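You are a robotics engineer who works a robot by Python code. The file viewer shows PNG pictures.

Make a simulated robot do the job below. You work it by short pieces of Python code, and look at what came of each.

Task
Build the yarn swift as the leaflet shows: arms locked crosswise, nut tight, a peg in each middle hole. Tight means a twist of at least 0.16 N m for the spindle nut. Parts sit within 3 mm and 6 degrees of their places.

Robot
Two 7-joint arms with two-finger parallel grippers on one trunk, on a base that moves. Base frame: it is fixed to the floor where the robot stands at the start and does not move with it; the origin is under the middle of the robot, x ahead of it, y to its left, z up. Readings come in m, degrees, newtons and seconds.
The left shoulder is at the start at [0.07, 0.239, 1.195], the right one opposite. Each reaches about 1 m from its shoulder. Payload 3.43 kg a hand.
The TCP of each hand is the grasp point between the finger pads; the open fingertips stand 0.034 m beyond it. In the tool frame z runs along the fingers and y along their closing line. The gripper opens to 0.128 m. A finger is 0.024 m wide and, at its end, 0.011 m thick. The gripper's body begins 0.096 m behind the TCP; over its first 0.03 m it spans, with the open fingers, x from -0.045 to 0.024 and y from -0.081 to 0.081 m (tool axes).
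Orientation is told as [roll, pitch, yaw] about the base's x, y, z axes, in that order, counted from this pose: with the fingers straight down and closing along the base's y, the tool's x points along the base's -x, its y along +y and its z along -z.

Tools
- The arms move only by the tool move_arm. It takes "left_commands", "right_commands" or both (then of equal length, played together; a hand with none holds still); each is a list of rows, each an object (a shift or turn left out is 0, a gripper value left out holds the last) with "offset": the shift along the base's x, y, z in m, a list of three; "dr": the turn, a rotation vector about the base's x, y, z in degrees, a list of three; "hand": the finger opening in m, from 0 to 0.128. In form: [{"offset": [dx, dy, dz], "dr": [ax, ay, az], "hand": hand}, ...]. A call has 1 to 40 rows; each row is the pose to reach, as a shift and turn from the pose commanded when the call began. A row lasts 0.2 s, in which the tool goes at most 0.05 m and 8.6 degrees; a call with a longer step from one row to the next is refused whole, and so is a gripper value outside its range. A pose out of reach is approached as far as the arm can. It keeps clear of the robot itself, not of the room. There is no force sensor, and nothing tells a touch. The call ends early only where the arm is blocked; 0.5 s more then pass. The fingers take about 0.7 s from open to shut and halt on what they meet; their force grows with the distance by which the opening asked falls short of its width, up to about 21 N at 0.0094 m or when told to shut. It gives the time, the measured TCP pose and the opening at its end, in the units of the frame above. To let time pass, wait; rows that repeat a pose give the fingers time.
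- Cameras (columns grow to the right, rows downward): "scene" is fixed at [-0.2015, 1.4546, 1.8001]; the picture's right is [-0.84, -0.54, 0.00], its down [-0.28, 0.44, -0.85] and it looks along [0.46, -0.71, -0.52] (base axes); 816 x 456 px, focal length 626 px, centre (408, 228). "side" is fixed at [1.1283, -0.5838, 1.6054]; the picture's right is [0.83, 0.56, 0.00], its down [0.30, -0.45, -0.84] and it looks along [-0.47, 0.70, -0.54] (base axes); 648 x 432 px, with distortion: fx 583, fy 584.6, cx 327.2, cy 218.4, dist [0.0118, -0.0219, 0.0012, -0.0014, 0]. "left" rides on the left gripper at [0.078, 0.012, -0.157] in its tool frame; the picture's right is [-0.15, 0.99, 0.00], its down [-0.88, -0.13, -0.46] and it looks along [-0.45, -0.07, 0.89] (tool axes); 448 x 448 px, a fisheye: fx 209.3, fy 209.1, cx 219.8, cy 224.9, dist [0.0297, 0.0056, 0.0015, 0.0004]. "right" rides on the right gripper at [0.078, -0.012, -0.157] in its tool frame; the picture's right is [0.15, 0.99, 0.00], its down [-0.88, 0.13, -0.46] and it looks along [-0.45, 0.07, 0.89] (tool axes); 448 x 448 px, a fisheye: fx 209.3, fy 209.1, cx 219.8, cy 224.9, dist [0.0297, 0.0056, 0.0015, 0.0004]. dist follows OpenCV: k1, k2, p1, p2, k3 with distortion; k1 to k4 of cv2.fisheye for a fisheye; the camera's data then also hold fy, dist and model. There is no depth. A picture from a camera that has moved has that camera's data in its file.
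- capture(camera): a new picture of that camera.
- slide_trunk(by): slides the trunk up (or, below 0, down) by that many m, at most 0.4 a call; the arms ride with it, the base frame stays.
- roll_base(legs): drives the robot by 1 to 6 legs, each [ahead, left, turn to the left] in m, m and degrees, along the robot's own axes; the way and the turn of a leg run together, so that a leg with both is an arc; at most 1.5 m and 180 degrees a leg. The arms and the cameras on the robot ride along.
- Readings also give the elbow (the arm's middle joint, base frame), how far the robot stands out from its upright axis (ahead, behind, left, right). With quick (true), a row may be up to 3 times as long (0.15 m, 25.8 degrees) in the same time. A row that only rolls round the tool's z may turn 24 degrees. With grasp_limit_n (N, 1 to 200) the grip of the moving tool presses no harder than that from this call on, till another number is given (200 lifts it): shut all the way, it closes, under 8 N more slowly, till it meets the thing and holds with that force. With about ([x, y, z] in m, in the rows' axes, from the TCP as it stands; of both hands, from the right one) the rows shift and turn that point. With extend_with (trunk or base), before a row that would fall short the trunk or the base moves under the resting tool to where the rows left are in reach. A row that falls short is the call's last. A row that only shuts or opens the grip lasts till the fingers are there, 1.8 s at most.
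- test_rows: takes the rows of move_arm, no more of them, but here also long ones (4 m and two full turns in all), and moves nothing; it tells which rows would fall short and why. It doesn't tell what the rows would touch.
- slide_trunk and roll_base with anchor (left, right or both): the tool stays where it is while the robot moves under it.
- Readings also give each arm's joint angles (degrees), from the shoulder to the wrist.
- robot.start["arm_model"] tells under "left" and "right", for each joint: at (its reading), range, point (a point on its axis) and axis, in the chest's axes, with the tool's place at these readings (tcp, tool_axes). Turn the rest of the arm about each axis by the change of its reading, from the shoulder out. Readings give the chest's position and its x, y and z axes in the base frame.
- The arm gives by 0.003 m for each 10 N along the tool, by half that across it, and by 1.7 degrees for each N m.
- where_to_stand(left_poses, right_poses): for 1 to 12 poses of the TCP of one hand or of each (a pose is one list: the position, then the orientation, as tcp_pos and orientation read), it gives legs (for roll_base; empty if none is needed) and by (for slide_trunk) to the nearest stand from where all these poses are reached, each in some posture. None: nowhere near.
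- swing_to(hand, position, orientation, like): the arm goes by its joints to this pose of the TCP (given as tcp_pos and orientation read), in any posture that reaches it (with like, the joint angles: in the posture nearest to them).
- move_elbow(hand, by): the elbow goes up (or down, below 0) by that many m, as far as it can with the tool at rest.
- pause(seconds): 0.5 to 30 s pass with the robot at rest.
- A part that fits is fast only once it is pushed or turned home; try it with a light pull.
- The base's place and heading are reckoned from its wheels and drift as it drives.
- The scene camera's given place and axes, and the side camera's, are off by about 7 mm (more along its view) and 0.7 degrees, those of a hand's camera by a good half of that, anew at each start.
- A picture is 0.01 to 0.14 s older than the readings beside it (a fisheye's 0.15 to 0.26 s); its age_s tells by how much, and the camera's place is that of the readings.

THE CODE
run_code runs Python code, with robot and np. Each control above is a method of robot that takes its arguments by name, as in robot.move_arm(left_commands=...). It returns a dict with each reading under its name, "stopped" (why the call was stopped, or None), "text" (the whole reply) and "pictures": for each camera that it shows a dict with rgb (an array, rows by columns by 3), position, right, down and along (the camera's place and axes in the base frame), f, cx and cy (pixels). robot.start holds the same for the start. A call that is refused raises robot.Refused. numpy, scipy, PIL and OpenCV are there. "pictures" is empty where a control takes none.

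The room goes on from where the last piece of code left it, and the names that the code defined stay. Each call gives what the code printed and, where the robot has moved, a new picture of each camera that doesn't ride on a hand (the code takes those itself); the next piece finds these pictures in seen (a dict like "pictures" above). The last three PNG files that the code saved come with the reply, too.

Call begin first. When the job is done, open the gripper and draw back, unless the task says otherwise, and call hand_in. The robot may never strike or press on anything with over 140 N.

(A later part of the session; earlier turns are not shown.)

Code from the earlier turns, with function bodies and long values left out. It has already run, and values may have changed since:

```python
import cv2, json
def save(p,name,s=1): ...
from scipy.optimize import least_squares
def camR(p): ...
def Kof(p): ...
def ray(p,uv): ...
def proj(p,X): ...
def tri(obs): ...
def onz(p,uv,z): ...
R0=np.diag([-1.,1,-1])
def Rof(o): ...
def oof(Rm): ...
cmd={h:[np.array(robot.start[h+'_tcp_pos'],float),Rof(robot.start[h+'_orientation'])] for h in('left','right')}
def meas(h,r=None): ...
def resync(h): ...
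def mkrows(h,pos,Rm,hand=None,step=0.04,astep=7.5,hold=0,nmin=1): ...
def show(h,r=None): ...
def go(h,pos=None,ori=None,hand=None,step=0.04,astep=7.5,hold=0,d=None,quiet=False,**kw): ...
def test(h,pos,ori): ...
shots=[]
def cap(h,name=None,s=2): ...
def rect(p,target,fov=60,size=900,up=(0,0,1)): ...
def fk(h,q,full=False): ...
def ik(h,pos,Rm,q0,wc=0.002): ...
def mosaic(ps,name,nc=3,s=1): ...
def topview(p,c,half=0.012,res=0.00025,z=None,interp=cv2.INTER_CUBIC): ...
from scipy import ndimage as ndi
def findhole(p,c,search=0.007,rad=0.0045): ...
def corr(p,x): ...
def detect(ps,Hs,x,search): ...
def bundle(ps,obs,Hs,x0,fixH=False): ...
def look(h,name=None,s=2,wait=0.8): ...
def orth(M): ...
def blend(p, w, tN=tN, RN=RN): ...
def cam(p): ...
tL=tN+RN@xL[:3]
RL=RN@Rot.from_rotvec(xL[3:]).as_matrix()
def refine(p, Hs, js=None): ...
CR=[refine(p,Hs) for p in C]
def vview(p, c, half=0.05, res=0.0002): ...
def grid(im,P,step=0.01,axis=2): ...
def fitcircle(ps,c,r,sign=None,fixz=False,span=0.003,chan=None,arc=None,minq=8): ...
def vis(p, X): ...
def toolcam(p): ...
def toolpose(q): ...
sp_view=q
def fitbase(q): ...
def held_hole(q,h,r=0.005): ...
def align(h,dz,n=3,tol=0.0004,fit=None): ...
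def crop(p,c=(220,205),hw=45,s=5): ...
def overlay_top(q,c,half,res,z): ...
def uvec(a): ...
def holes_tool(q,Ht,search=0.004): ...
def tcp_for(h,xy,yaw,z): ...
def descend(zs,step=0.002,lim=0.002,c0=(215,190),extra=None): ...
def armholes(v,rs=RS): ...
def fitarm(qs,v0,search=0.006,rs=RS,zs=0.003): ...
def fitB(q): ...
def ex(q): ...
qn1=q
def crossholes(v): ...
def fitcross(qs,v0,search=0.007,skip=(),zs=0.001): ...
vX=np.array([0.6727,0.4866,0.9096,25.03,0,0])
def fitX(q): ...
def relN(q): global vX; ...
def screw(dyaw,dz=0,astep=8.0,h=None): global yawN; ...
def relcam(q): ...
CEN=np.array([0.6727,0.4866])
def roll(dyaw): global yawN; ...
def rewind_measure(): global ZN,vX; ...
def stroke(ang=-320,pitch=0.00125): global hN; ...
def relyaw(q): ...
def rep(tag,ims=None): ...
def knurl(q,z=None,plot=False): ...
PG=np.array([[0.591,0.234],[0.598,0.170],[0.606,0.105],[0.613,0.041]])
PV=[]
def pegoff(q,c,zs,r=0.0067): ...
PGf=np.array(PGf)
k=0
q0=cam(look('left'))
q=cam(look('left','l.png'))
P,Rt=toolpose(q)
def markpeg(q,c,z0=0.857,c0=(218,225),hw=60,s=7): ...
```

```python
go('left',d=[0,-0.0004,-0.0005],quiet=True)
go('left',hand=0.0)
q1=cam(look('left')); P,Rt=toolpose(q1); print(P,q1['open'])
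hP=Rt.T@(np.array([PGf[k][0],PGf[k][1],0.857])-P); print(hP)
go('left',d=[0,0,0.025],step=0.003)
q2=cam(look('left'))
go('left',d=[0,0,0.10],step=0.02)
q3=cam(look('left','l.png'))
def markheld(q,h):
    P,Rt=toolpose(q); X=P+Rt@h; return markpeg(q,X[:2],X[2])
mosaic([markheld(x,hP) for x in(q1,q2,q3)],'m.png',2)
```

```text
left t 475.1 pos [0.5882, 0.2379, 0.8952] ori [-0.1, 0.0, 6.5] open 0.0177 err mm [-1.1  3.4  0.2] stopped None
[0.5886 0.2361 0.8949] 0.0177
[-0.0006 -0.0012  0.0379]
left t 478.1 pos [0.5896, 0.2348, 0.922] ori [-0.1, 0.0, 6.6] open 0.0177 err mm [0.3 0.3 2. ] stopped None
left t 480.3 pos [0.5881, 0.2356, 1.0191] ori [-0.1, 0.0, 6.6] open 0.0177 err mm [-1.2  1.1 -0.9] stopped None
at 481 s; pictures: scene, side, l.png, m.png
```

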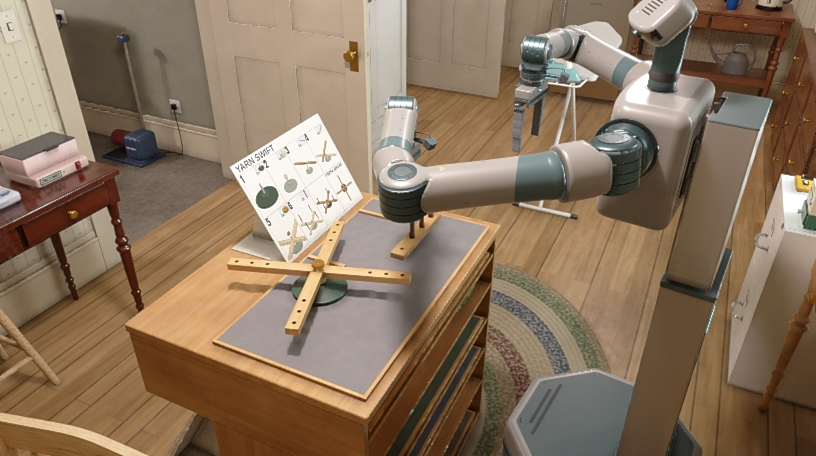

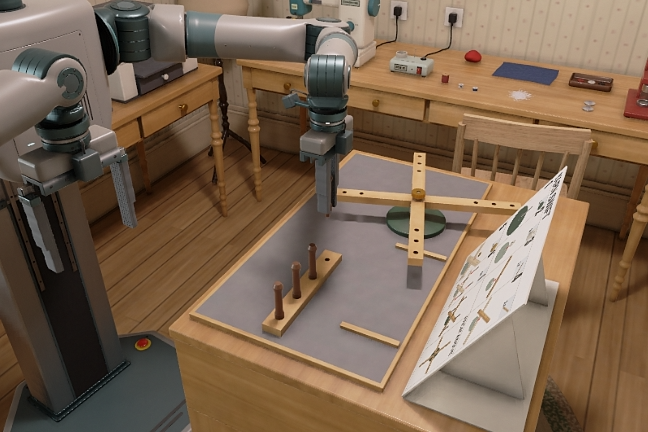

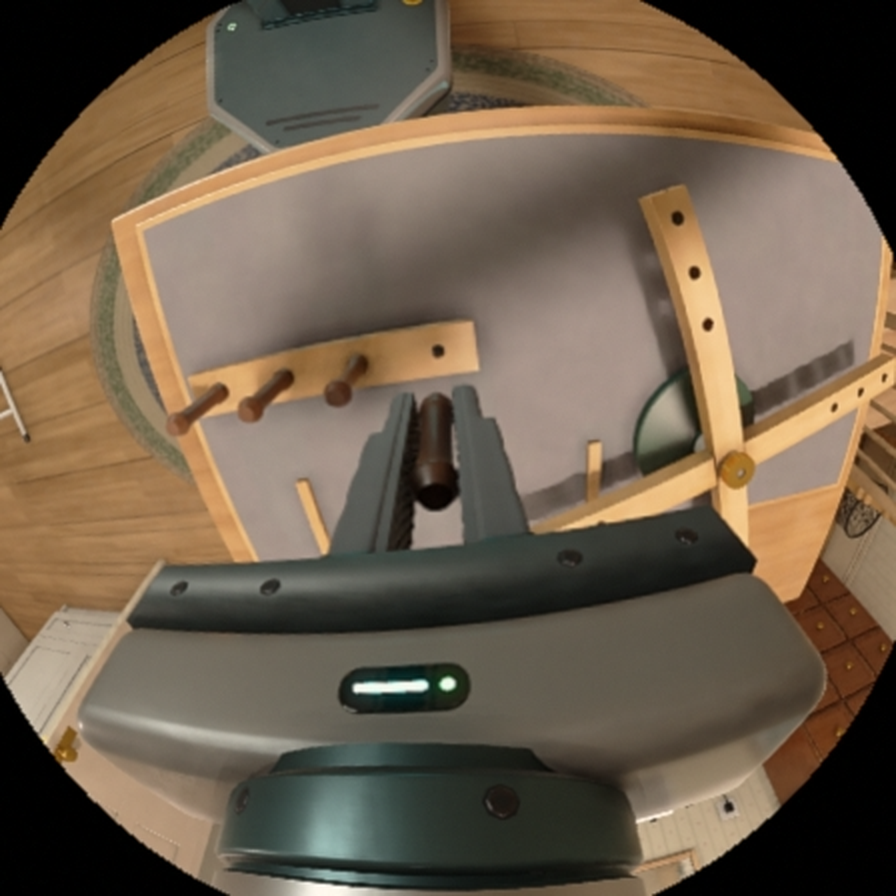

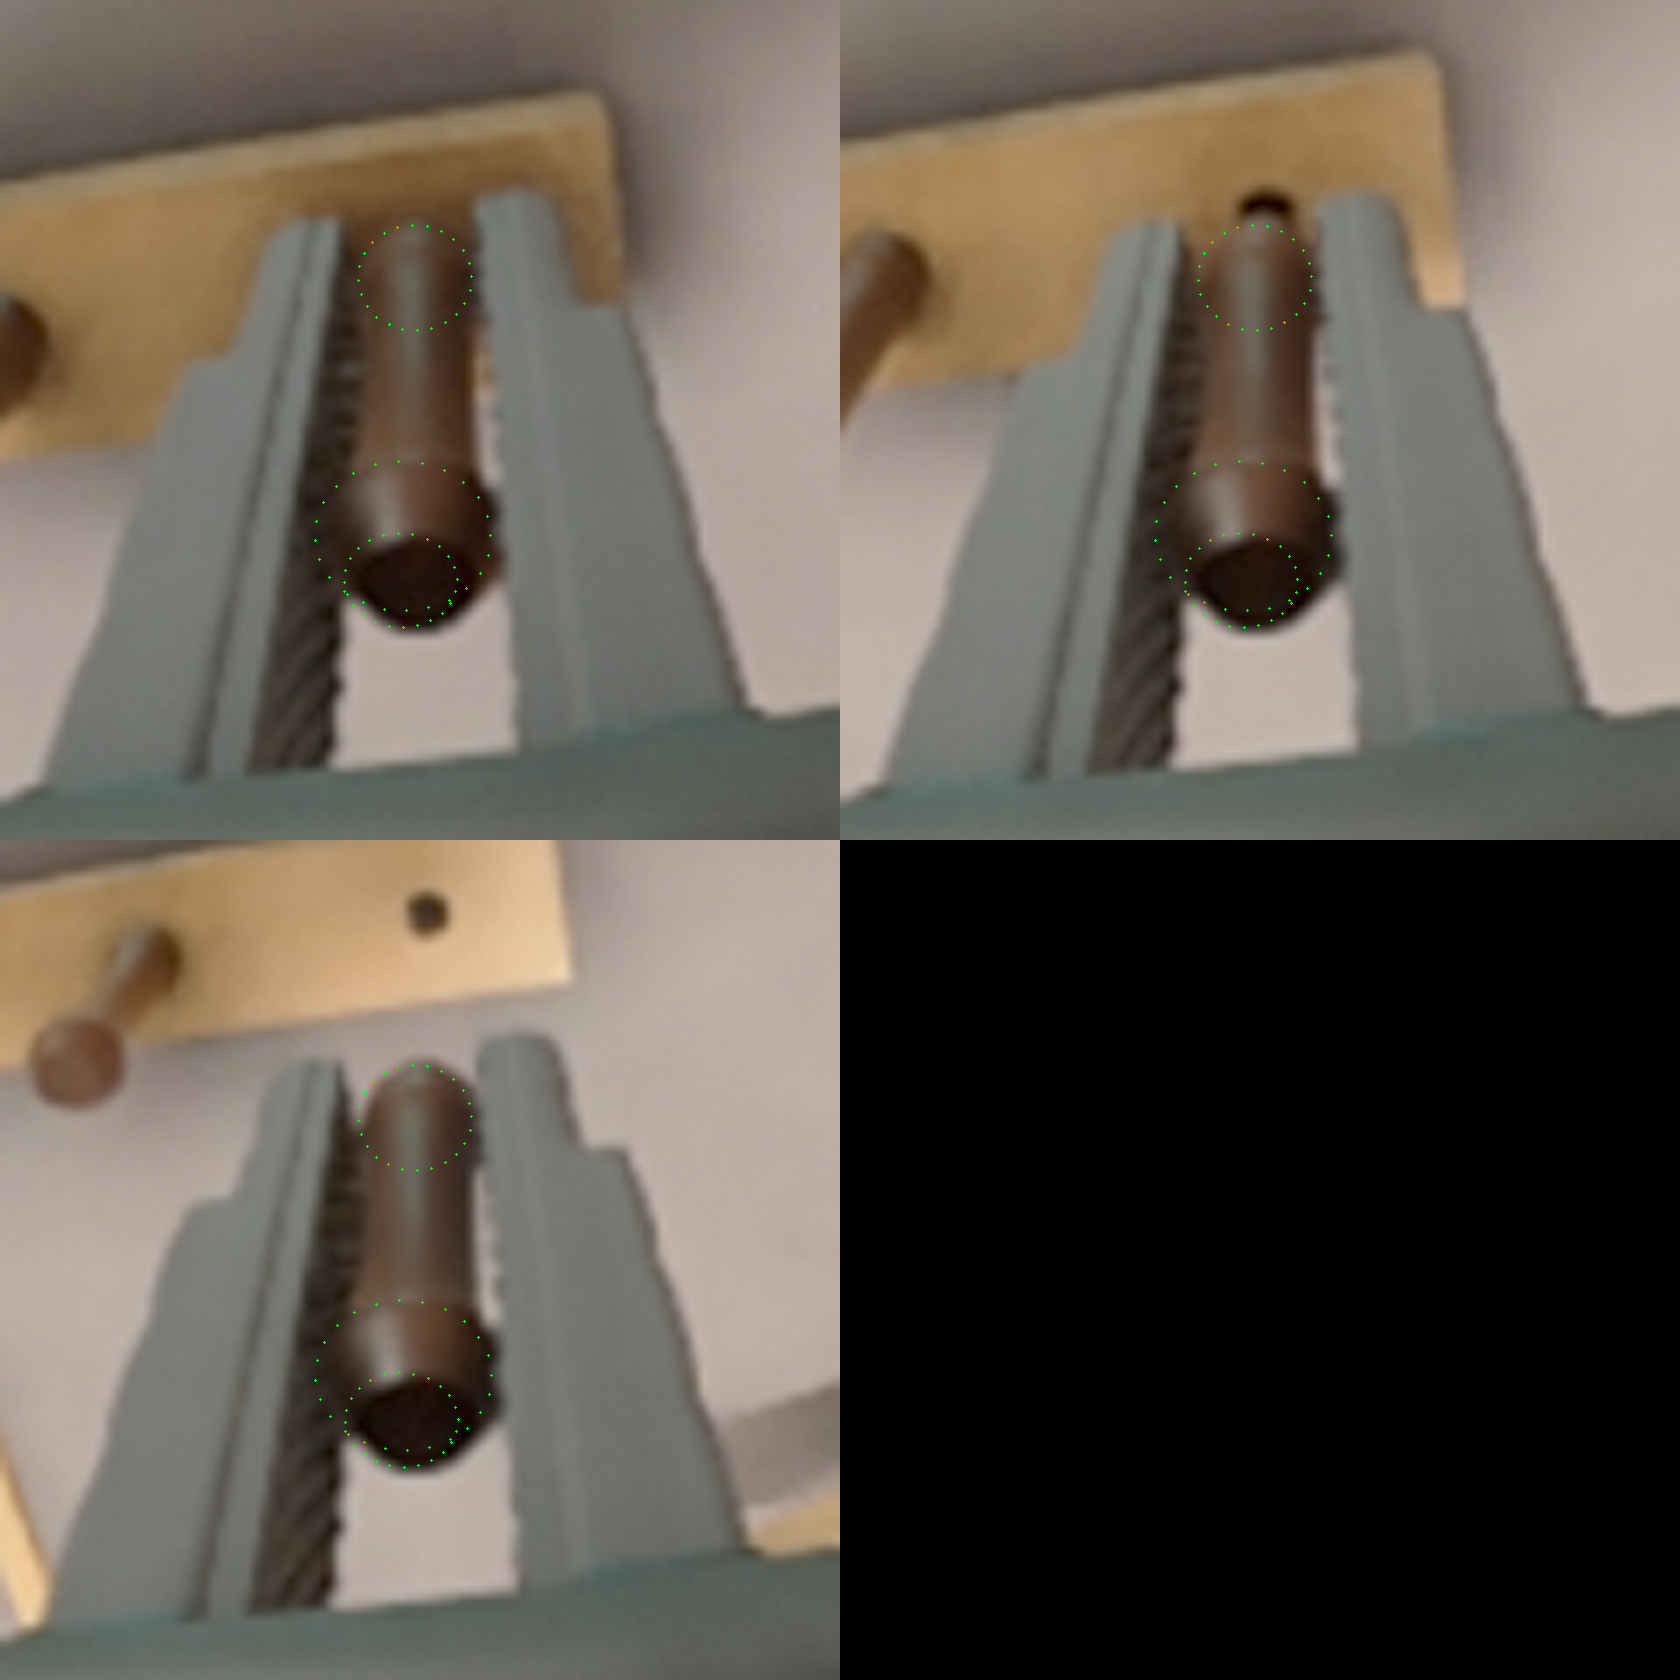

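```python
def pegpose(q,h0):
    # work in a flipped tool frame (x=-tool x, y=tool y, z=-tool z), which looks like the base frame at yaw 0
    t=dict(q); t['position']=R0@tL; t['right'],t['down'],t['along']=(R0@RL).T
    h=R0@h0
    a=fitcircle([t],h+[0,0,0.082],0.0058,sign=1,span=0.002,fixz=True,minq=3)
    # collar: near-side silhouette, radius fixed
    c=h+[0,0,0.001]; th=np.radians(np.r_[np.arange(110,165,5),np.arange(190,245,5)]); u=np.c_[np.cos(th),np.sin(th),0*th]; s=np.linspace(-0.0025,0.0025,51)
    P=c+u[:,None,:]*(0.008+s)[None,:,None]
    m=proj(t,P.reshape(-1,3)).reshape(len(u),51,2).astype(np.float32)
    im=cv2.remap(np.asarray(q['rgb']).astype(np.float32),m[...,0],m[...,1],cv2.INTER_CUBIC)[...,1]
    gg=ndi.gaussian_filter1d(im,3,axis=1,order=1,mode='nearest'); kk=gg.argmax(1)
    E=P[np.arange(len(u)),kk]
    r=least_squares(lambda w:(np.hypot(E[:,0]-w[0],E[:,1]-w[1])-0.008)*1000,c[:2],loss='cauchy',f_scale=0.3,x_scale=0.001)
    return R0@a[0][:3],a[0][3],R0@np.r_[r.x,c[2]],np.round(r.fun,1)
print(pegpose(q3,hP))
print('rack hole',[findhole(x,[PGf[0][0],PGf[0][1],0.857])[1:] for x in (q3,)])
JT=7
X=crossholes(vX)[JT]
go('left',[X[0],X[1],1.03],[0,0,25],step=0.03)
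go('left',[X[0],X[1],0.995],step=0.012)
q=cam(look('left','l.png')); print(pegpose(q,hP)); v,er,js=fitcross([q],vX,zs=0.003); print(v,er,js,crossholes(v)[JT],toolpose(q)[0]); print(findhole(q,crossholes(v)[JT]))
mosaic([markheld(q,hP)],'m.png',1)
```

```text
(array([-0.0001,  0.0005, -0.0441]), np.float64(0.005730477076879377), array([0.0004, 0.0001, 0.0369]), array([ 0.2,  0.1,  0.1, -0. , -0.2, -0.5, -0. , -0.2,  0.3,  0.4,  0.4, -0.1, -0.5, -0.3, -0. , -0.1,  0.2,  0. , -0. ,  0.1,  0.1,  0.1]))
rack hole [(np.float64(0.005092000522116566), array([0.5888, 0.235 , 0.857 ]))]
left t 482.9 pos [0.7436, 0.3317, 1.0297] ori [0.1, 0.0, 25.0] open 0.0177 err mm [-0.4 -0.6 -0.3] stopped None
left t 483.9 pos [0.7442, 0.3327, 0.9942] ori [0.2, -0.1, 24.9] open 0.0177 err mm [ 0.2  0.4 -0.8] stopped None
(array([-0.0001,  0.0006, -0.0441]), np.float64(0.00570683865263521), array([0.0005, 0.0001, 0.0369]), array([-0.1,  0.1,  0. ,  0. , -0.1, -0.5,  0. , -0.1,  0.3,  0.3,  0.2, -0.1, -0.8, -0.4,  0.1, -0.2,  0.2, -0.1, -0.2,  0.1,  0.2,  0.1]))
[ 0.6722  0.4867  0.9099 24.7903  0.0529 -0.3523] 0.11 [0, 1, 2, 6, 7, 8, 9, 10, 11] [0.7435 0.3324 0.911 ] [0.7434 0.332  0.9947]
(array([218.0441, 190.1116]), np.float64(0.00476662999148599), array([0.7436, 0.332 , 0.911 ]))
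at 485 s; pictures: scene, side, l.png, m.png
```

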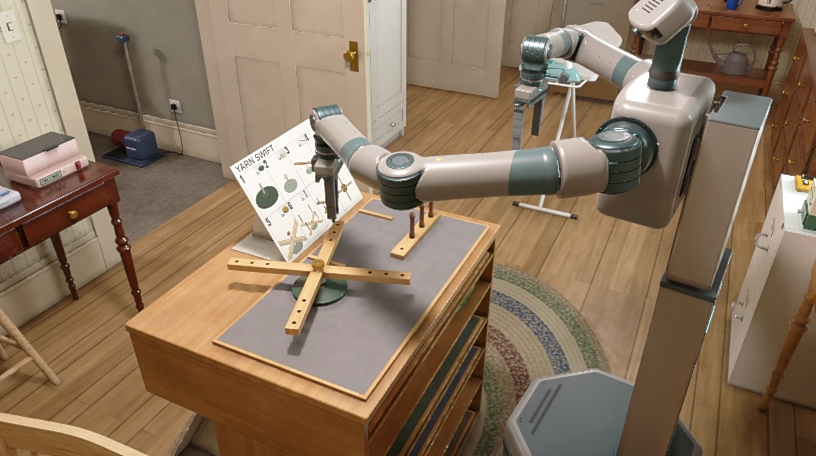

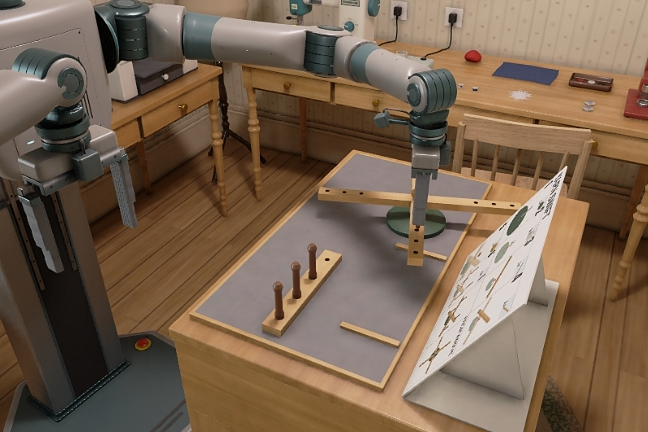

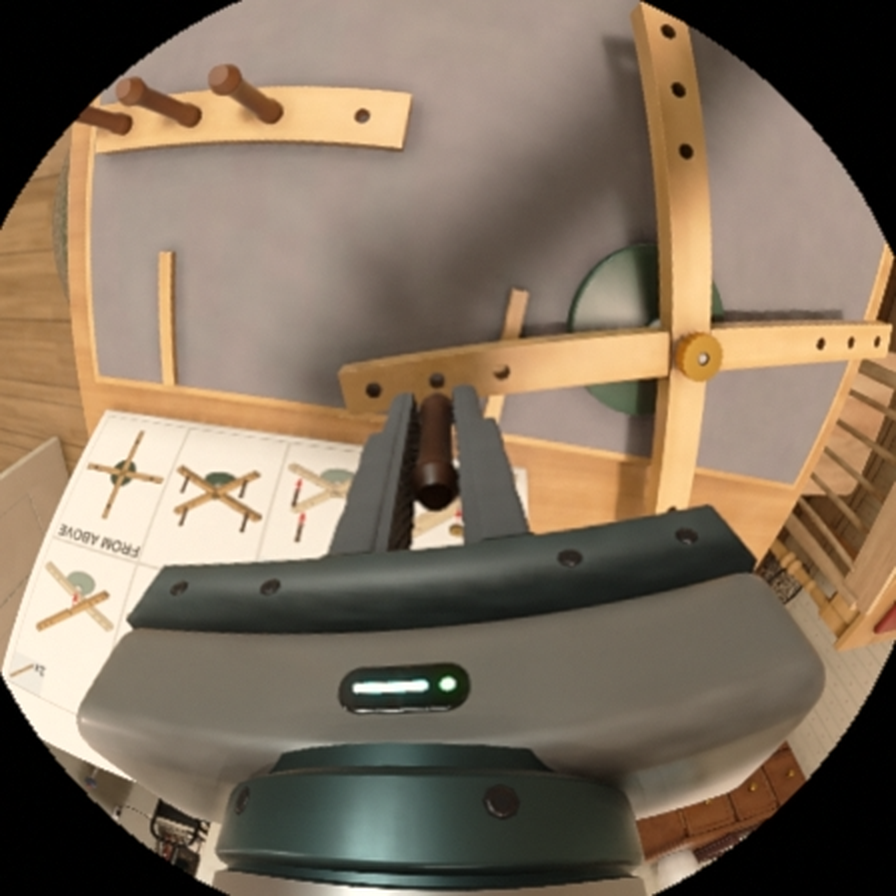

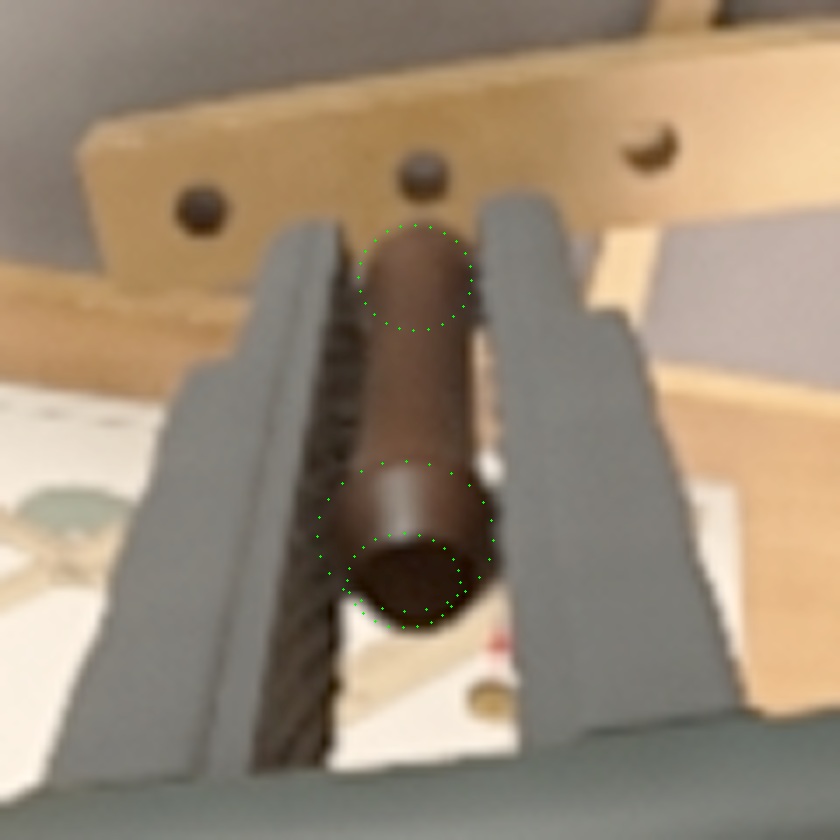

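```python
hT=np.array([0.0002,0.0,0.052]); placed=[]
def holefit(q):
    v,er,js=fitcross([q],vX,zs=0.003,skip=placed+[JT]); return v,er,js
def exP(q):
    P,Rt=toolpose(q); v,er,js=holefit(q); X=crossholes(v)[JT]
    return 'tip-hole mm',np.round((P+Rt@hT-X)*1000,2),'cross',np.round(v,4),len(js)
def alignP(n=4,tol=0.0004):
    for i in range(n):
        q=cam(look('left')); e_=exP(q); print(e_); d=-e_[1][:2]/1000
        if np.linalg.norm(d)<tol or i==n-1: break
        go('left',d=[0.7*d[0],0.7*d[1],0],quiet=True)
    return q
c=cmd['left'][0]; go('left',[c[0],c[1]+0.0003,0.968],step=0.008)
q=alignP()
q=descend([0.963,0.960,0.957,0.954],step=0.001,extra=exP,c0=(218,215))
```

```text
left t 485.9 pos [0.7454, 0.3337, 0.9685] ori [0.1, -0.1, 24.9] open 0.0177 err mm [1.4 1.1 0.5] stopped None
('tip-hole mm', array([-0.11,  0.5 ,  4.88]), 'cross', array([ 0.6728,  0.4868,  0.9099, 24.8512,  0.0639, -0.4071]), 6)
('tip-hole mm', array([0.03, 0.47, 5.36]), 'cross', array([ 0.6728,  0.4867,  0.9096, 24.8273,  0.0309, -0.3477]), 6)
('tip-hole mm', array([ 0.21, -0.49,  4.49]), 'cross', array([ 0.6724,  0.4866,  0.9099, 24.7877,  0.1289, -0.4277]), 5)
('tip-hole mm', array([ 0.11, -0.54,  4.66]), 'cross', array([ 0.6724,  0.4867,  0.9099, 24.8183,  0.0723, -0.4062]), 5)
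cmd z 0.963 pose [0.7442 0.3318 0.9628] z lag mm -0.3 ori [0.1, -0.1, 24.9] ('tip-hole mm', array([-0.49, -0.34,  0.06]), 'cross', array([ 0.6732,  0.4865,  0.9095, 24.7871,  0.0586, -0.4311]), 5)
cmd z 0.96 pose [0.7443 0.333  0.9604] z lag mm 0.6 ori [0.1, -0.1, 24.9] ('tip-hole mm', array([-0.36, -0.08, -2.02]), 'cross', array([ 0.673 ,  0.4872,  0.9097, 24.8974,  0.0902, -0.2359]), 5)
cmd z 0.957 pose [0.7439 0.3323 0.9574] z lag mm 0.7 ori [0.1, -0.1, 24.9] ('tip-hole mm', array([-0.79, -0.56, -5.87]), 'cross', array([ 0.6728,  0.4869,  0.9101, 24.9826,  0.0404, -0.4233]), 5)
cmd z 0.954 pose [0.7429 0.3318 0.954 ] z lag mm 0.0 ori [0.1, -0.1, 24.9] ('tip-hole mm', array([-1.04, -0.66, -9.08]), 'cross', array([ 0.6722,  0.4866,  0.9102, 24.9048,  0.0332, -0.3109]), 5)
at 498 s; pictures: scene, side, m.png
```

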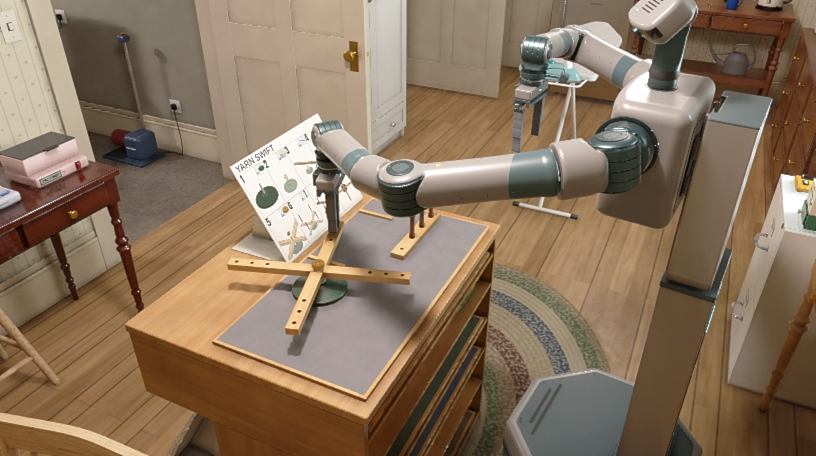

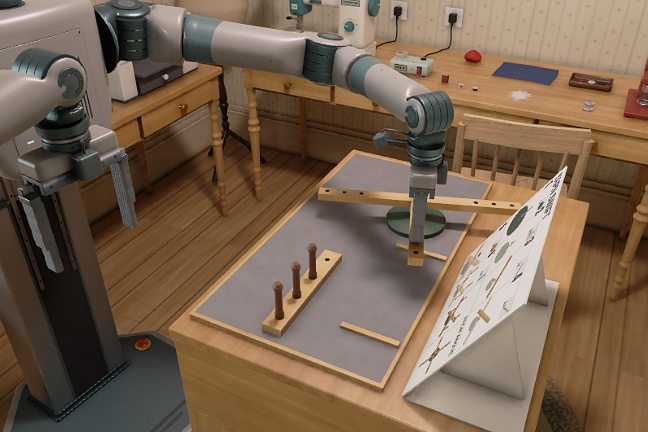

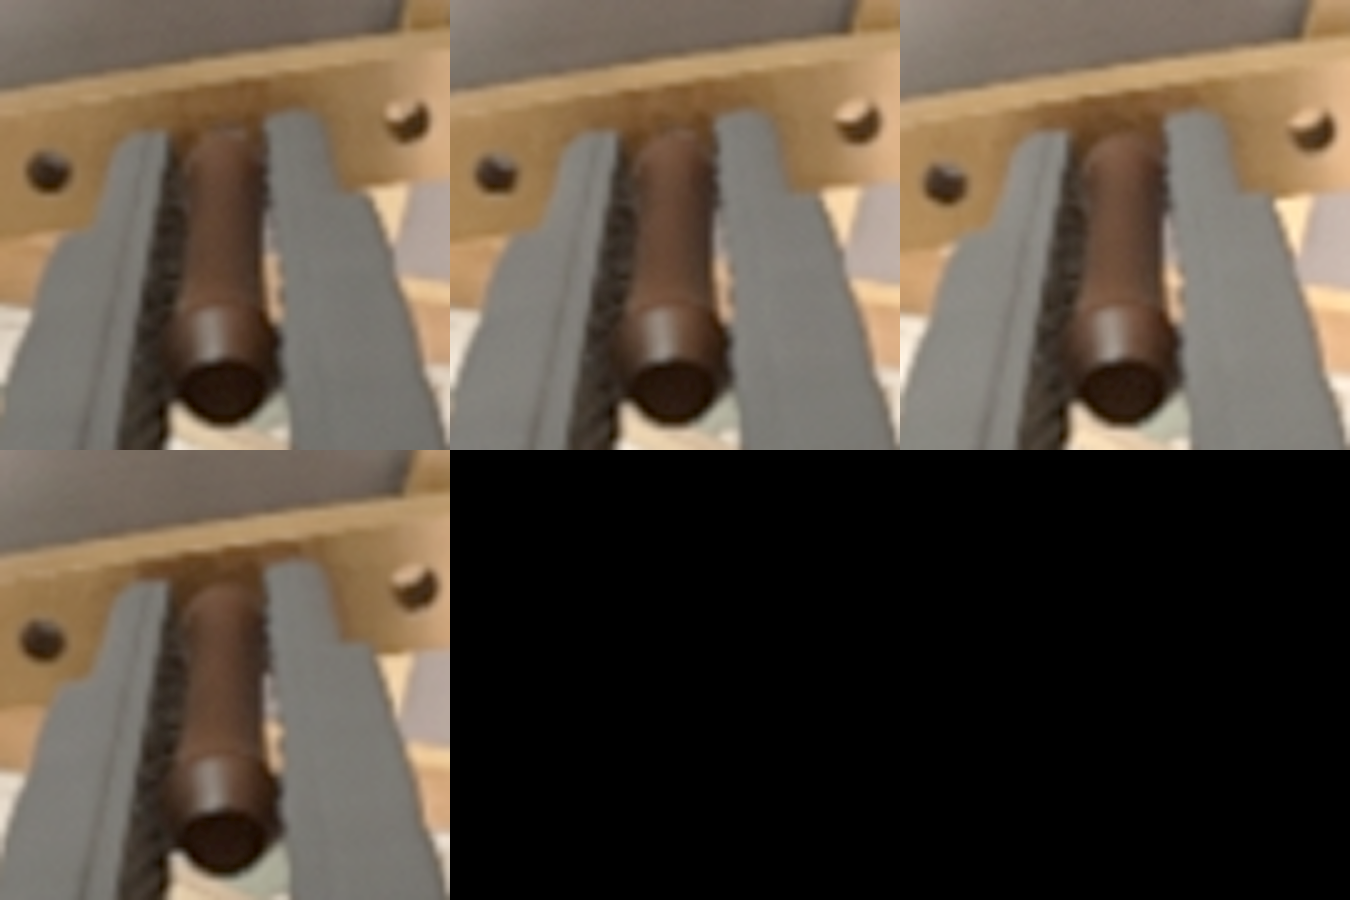

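```python
go('left',d=[0.0005,0.0003,0],quiet=True)
q=descend([0.951,0.949,0.9475,0.946],step=0.001,extra=exP,c0=(218,215))
```

```text
cmd z 0.951 pose [0.7437 0.3322 0.9511] z lag mm 0.2 ori [0.1, -0.1, 24.9] ('tip-hole mm', array([ -0.74,  -0.8 , -11.6 ]), 'cross', array([ 0.6725,  0.4871,  0.9097, 25.0074,  0.028 , -0.3286]), 5)
cmd z 0.949 pose [0.7441 0.3331 0.9492] z lag mm 0.4 ori [0.1, -0.1, 24.9] ('tip-hole mm', array([ -0.56,  -0.26, -13.35]), 'cross', array([ 0.6727,  0.4874,  0.9098, 24.9881, -0.0254, -0.2741]), 5)
cmd z 0.9475 pose [0.7446 0.3324 0.948 ] z lag mm 0.7 ori [0.1, -0.1, 24.9] ('tip-hole mm', array([ -0.12,  -0.64, -14.86]), 'cross', array([ 0.6728,  0.4872,  0.91  , 24.9705,  0.0438, -0.2772]), 5)
cmd z 0.946 pose [0.7442 0.3325 0.9453] z lag mm -1.0 ori [0.1, -0.1, 24.9] ('tip-hole mm', array([ -0.24,  -0.34, -16.58]), 'cross', array([ 0.6722,  0.4868,  0.9099, 25.1088,  0.1111,  0.013 ]), 4)
at 505 s; pictures: scene, side, m.png
```

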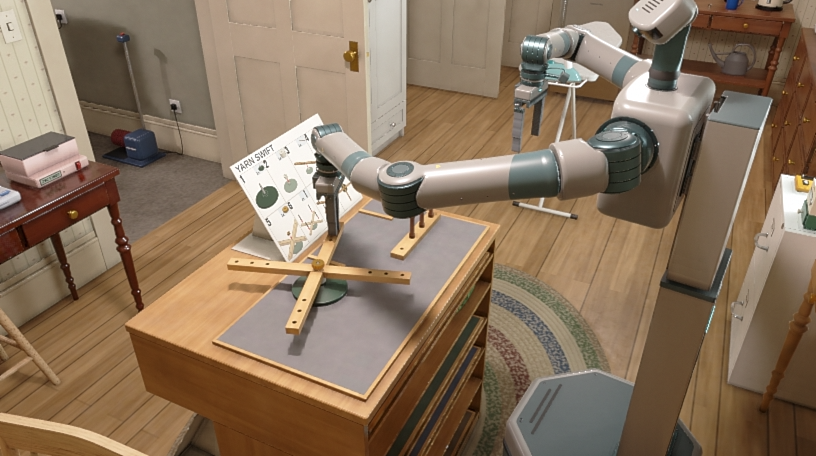

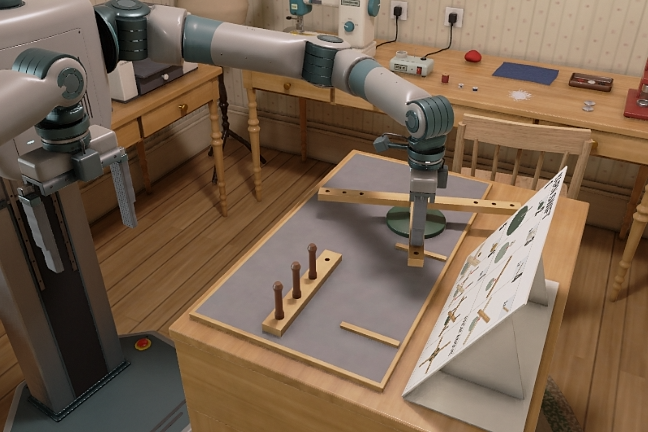

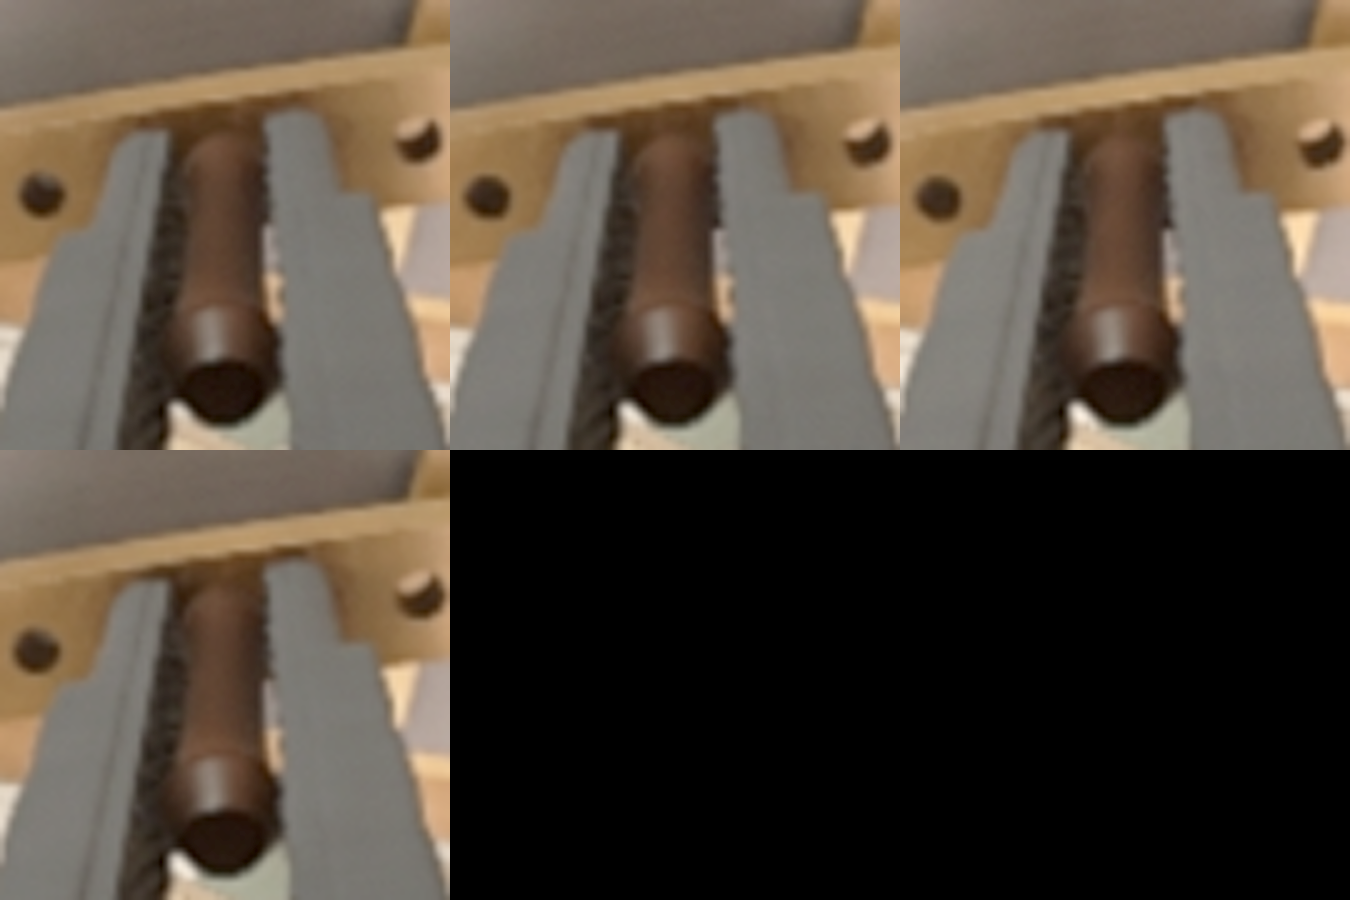

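```python
def nb(q):
    # depth of the target hole from the two neighbour holes (80 mm apart)
    P,Rt=toolpose(q); v,er,js=holefit(q); X=crossholes(v); f=[]
    for j in(JT-1,JT+1):
        r=findhole(q,X[j],0.005)
        if r is None: return None
        f.append(ray(q,r[0])[0])
    o=np.array(q['position']); a=f[0]/-f[0][2]; b=f[1]/-f[1][2]; hgt=0.080/np.linalg.norm(a-b)
    M=o+hgt*(a+b)/2
    return 'hole z',round(M[2],4),'tip-hole',np.round((P+Rt@hT-M)*1000,2)
for s in shots[-8:]: print(s['cmd'][0][2],nb(cam(s)))
q=descend([0.944,0.9425],step=0.001,extra=nb,c0=(218,215))
q=descend([0.947,0.950,0.953],step=0.001,extra=nb,c0=(218,215))
```

```text
0.963 ('hole z', np.float64(0.9113), 'tip-hole', array([-0.51, -0.29, -0.51]))
0.96 ('hole z', np.float64(0.9109), 'tip-hole', array([-0.39, -0.05, -2.49]))
0.957 ('hole z', np.float64(0.9118), 'tip-hole', array([-0.82, -0.52, -6.31]))
0.954 ('hole z', np.float64(0.9115), 'tip-hole', array([-1.07, -0.63, -9.53]))
0.951 ('hole z', np.float64(0.911), 'tip-hole', array([ -0.82,  -0.81, -11.9 ]))
0.949 ('hole z', np.float64(0.9107), 'tip-hole', array([ -0.84,  -0.31, -13.44]))
0.9475 ('hole z', np.float64(0.911), 'tip-hole', array([ -0.37,  -0.69, -15.04]))
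0.946 ('hole z', np.float64(0.91), 'tip-hole', array([ -0.28,  -0.37, -16.71]))
cmd z 0.944 pose [0.7441 0.3324 0.9441] z lag mm 0.1 ori [0.1, -0.1, 24.9] ('hole z', np.float64(0.9082), 'tip-hole', array([ -0.35,  -0.35, -16.09]))
cmd z 0.9425 pose [0.744  0.3322 0.9423] z lag mm -0.4 ori [0.1, -0.1, 24.9] ('hole z', np.float64(0.9063), 'tip-hole', array([ -0.32,  -0.53, -15.99]))
cmd z 0.947 pose [0.7445 0.3322 0.9463] z lag mm -1.1 ori [0.2, -0.1, 24.9] ('hole z', np.float64(0.9108), 'tip-hole', array([ -0.1 ,  -0.79, -16.54]))
cmd z 0.95 pose [0.7443 0.3326 0.9499] z lag mm -0.2 ori [0.1, -0.1, 24.9] ('hole z', np.float64(0.9103), 'tip-hole', array([ -0.79,  -1.01, -12.39]))
cmd z 0.953 pose [0.7448 0.3326 0.9532] z lag mm 0.4 ori [0.1, -0.1, 24.9] ('hole z', np.float64(0.9109), 'tip-hole', array([-0.56, -0.22, -9.62]))
at 514 s; pictures: scene, side, m.png
```

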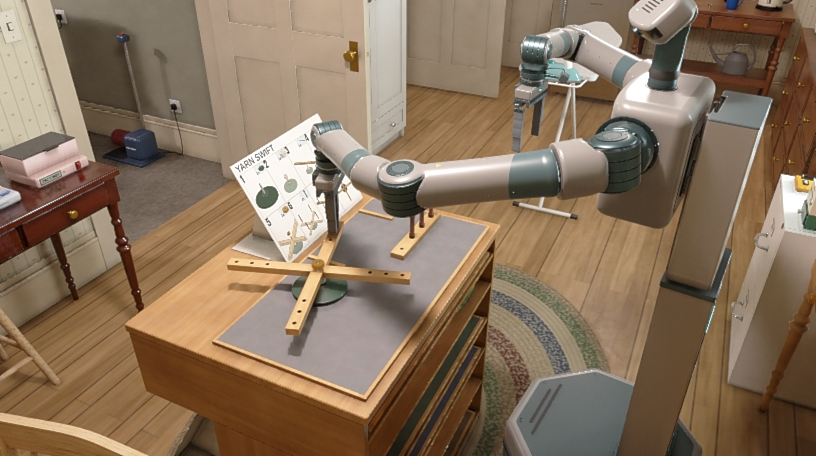

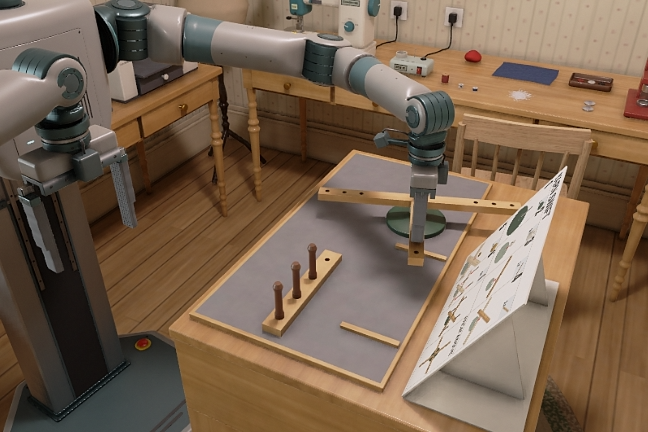

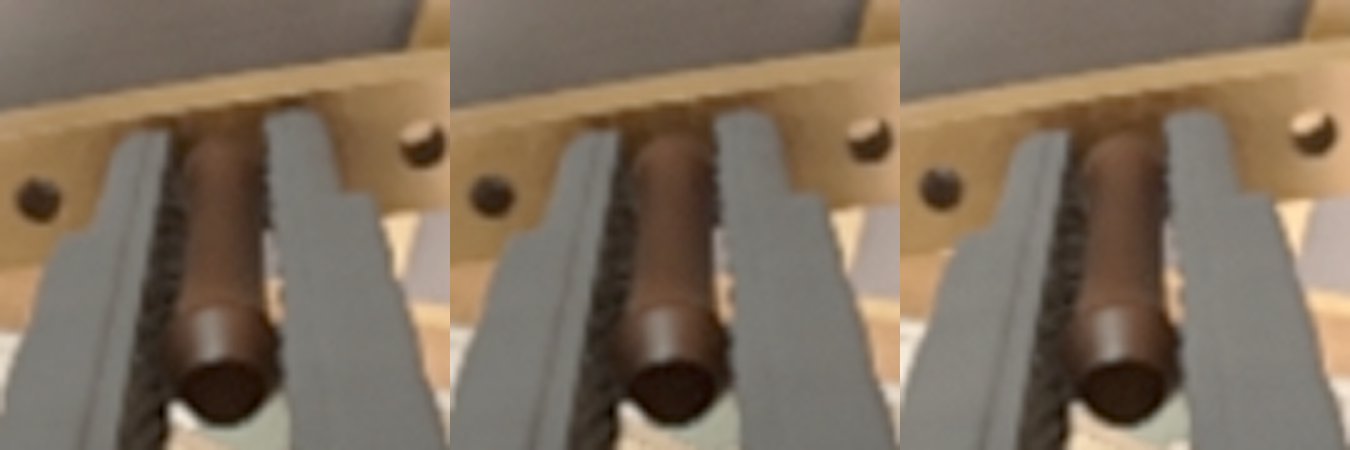

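```python
q=descend([0.9465],step=0.001,extra=nb,c0=(218,215))
go('left',hand=0.024); go('left',hand=0.045)
qq=cam(look('left'))
c=cmd['left'][0]; go('left',[c[0],c[1],1.06],step=0.015)
placed.append(JT)
q=cam(look('left','l.png')); v,er,js=fitcross([q],vX,zs=0.003,skip=placed); print(v,er,js); X=crossholes(v)[JT]
mosaic([markpeg(x,X[:2],X[2]) for x in(qq,q)],'m.png',2)
```

```text
cmd z 0.9465 pose [0.7445 0.3324 0.9459] z lag mm -0.9 ori [0.1, -0.1, 24.9] ('hole z', np.float64(0.9108), 'tip-hole', array([ -0.37,  -0.42, -16.87]))
left t 516.7 pos [0.7451, 0.3334, 0.9455] ori [0.1, 0.0, 24.9] open 0.024 err mm [ 0.6  0.8 -1. ] stopped None
left t 517.3 pos [0.7441, 0.3333, 0.9453] ori [0.2, 0.0, 24.9] open 0.0449 err mm [-0.4  0.7 -1.2] stopped None
left t 520.2 pos [0.7458, 0.3324, 1.0595] ori [0.1, 0.0, 24.9] open 0.0449 err mm [ 1.3 -0.2 -0.5] stopped None
[ 0.6724  0.4871  0.9088 25.1256 -0.2346 -0.0766] 0.1 [0, 1, 2, 3, 4, 6, 8, 9, 10, 11]
at 521 s; pictures: scene, side, l.png, m.png
```

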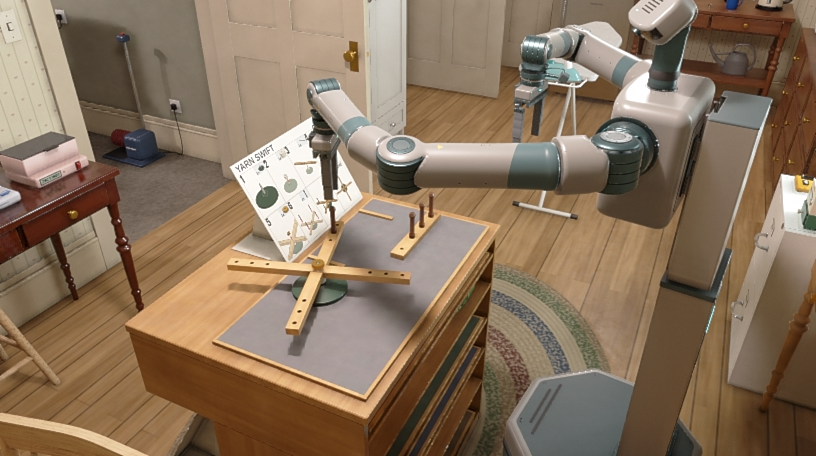

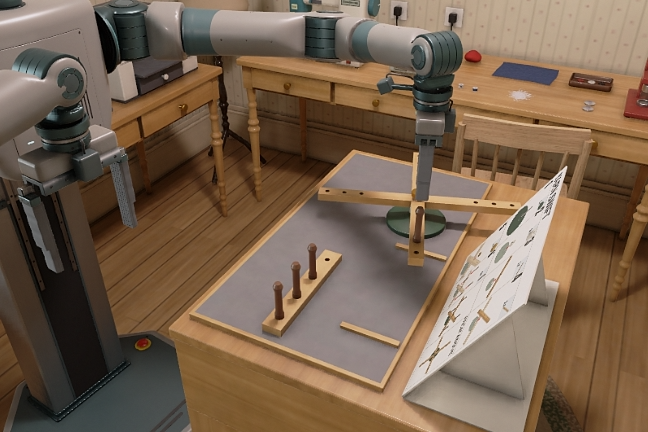

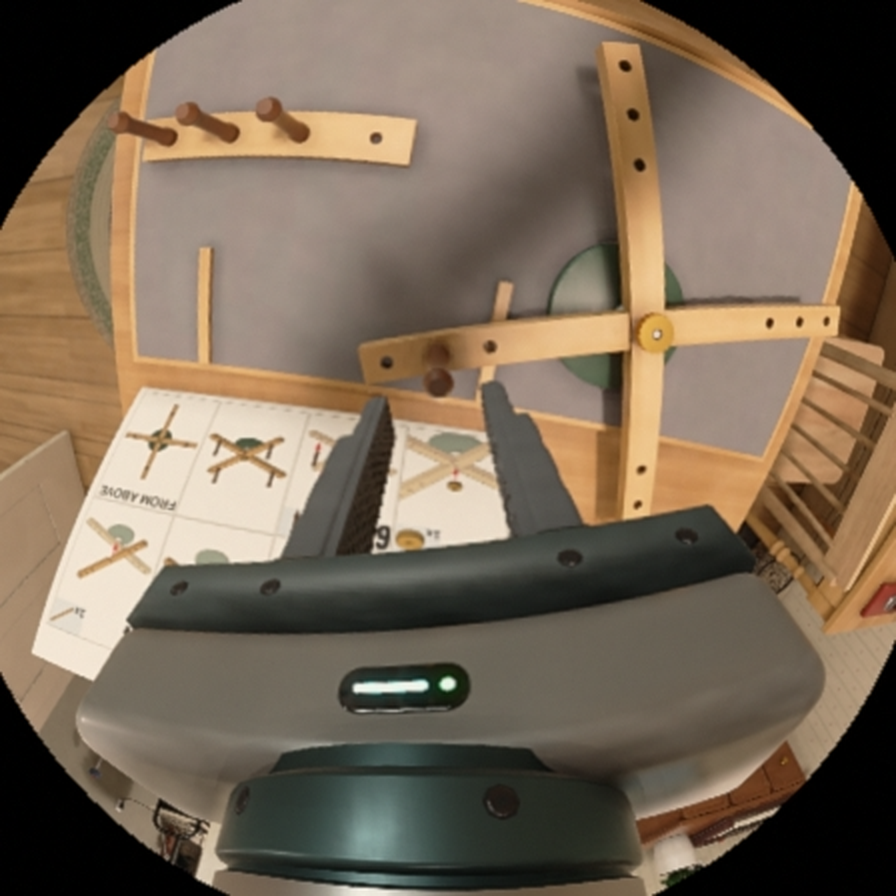

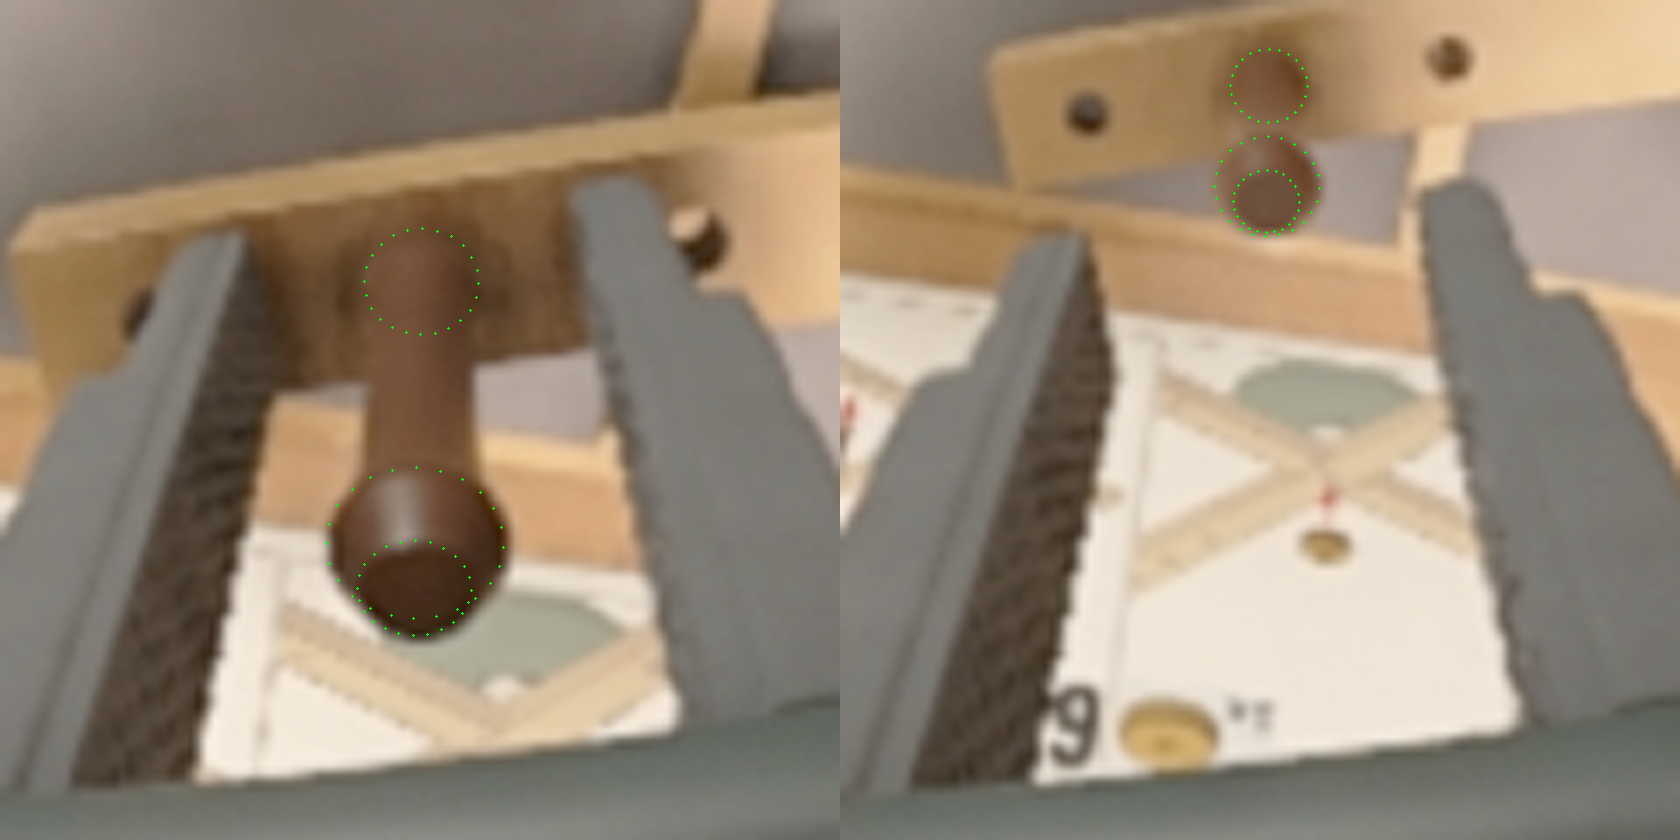

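```python
vX[3]=25.1
def pickpeg(xy,yaw=6.5,zr=0.859):
    global hT,hP
    go('left',[xy[0],xy[1],1.06],[0,0,yaw],hand=0.042,quiet=True)
    go('left',[xy[0],xy[1],zr+0.0365],step=0.012,quiet=True)
    q=cam(look('left')); P,Rt=toolpose(q)
    f=fitcircle([q],[xy[0],xy[1],zr+0.080],0.0058,sign=1,span=0.002,fixz=True,minq=3,arc=(-0.3,1.1)); print('head',f,'tool',P)
    d=0.5*(f[0][:2]+np.array(xy))-P[:2]
    if np.linalg.norm(d)>0.0006: go('left',d=[0.8*d[0],0.8*d[1],0],quiet=True)
    go('left',hand=0.0,quiet=True)
    q1=cam(look('left')); P,Rt=toolpose(q1); hP=Rt.T@(np.array([xy[0],xy[1],zr])-P); print('open',q1['open'],'hP',hP)
    go('left',d=[0,0,0.024],step=0.003,quiet=True)
    c=cmd['left'][0]; go('left',[c[0],c[1],1.06],step=0.02,quiet=True)
    q3=cam(look('left')); h0=np.array([0,0,hP[2]+0.002])
    pp=pegpose(q3,h0); print(pp)
    return [markpeg(q,xy,zr),markheld(q3,np.array([0,0,hP[2]]))],pp
ims,pp=pickpeg(PGf[1])
JT=10; X=crossholes(vX)[JT]
go('left',[X[0],X[1],1.06],[0,0,25],step=0.035)
go('left',[X[0],X[1],0.995],step=0.012)
q=cam(look('left','l.png')); pp=pegpose(q,np.array([0,0,hP[2]+0.002])); print(pp); print(exP(q),nb(q))
mosaic(ims+[markheld(q,np.array([0,0,hP[2]]))],'m.png',3,0.6)
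```

```text
head (array([0.5928, 0.1706, 0.939 , 0.0085]), np.float64(0.3635268130628674), 28) tool [0.5981 0.1703 0.8951]
open 0.0176 hP [-0.0024 -0.0002  0.0364]
(array([-0.0013,  0.0004, -0.0436]), np.float64(0.00579149239753971), array([-0.001 , -0.    ,  0.0374]), array([-0.2,  0. ,  0.1,  0.1,  0. ,  0.1,  0. , -0.1, -0.1,  0.6,  0.5, -0.1, -0.1, -0. , -0.4, -0.4, -0.1,  0. ,  0.1,  0.3,  0.1,  0.2]))
left t 537.5 pos [0.6007, 0.6426, 1.0593] ori [0.0, -0.1, 24.9] open 0.0176 err mm [ 0.1  2.1 -0.7] stopped None
left t 539.9 pos [0.6007, 0.6404, 0.995] ori [0.0, -0.1, 24.8] open 0.0176 err mm [ 0.1 -0.1  0. ] stopped None
(array([-0.0013,  0.0005, -0.0436]), np.float64(0.0058386290909156445), array([-0.0011,  0.0002,  0.0374]), array([ 0.5, -0. ,  0.3, -0. , -0.1,  0.2, -0. , -0.1, -0.3, -0.3,  0.4, -0.2, -0. ,  0.2,  0. , -0.1,  0.2, -0.1,  0.2,  0. , -0.2,  0.2]))
('tip-hole mm', array([-0.41, -0.82, 33.84]), 'cross', array([ 0.6723,  0.4868,  0.9094, 25.0502,  0.1176, -0.0319]), 6) ('hole z', np.float64(0.9096), 'tip-hole', array([-0.31, -0.77, 33.54]))
at 541 s; pictures: scene, side, l.png, m.png
```

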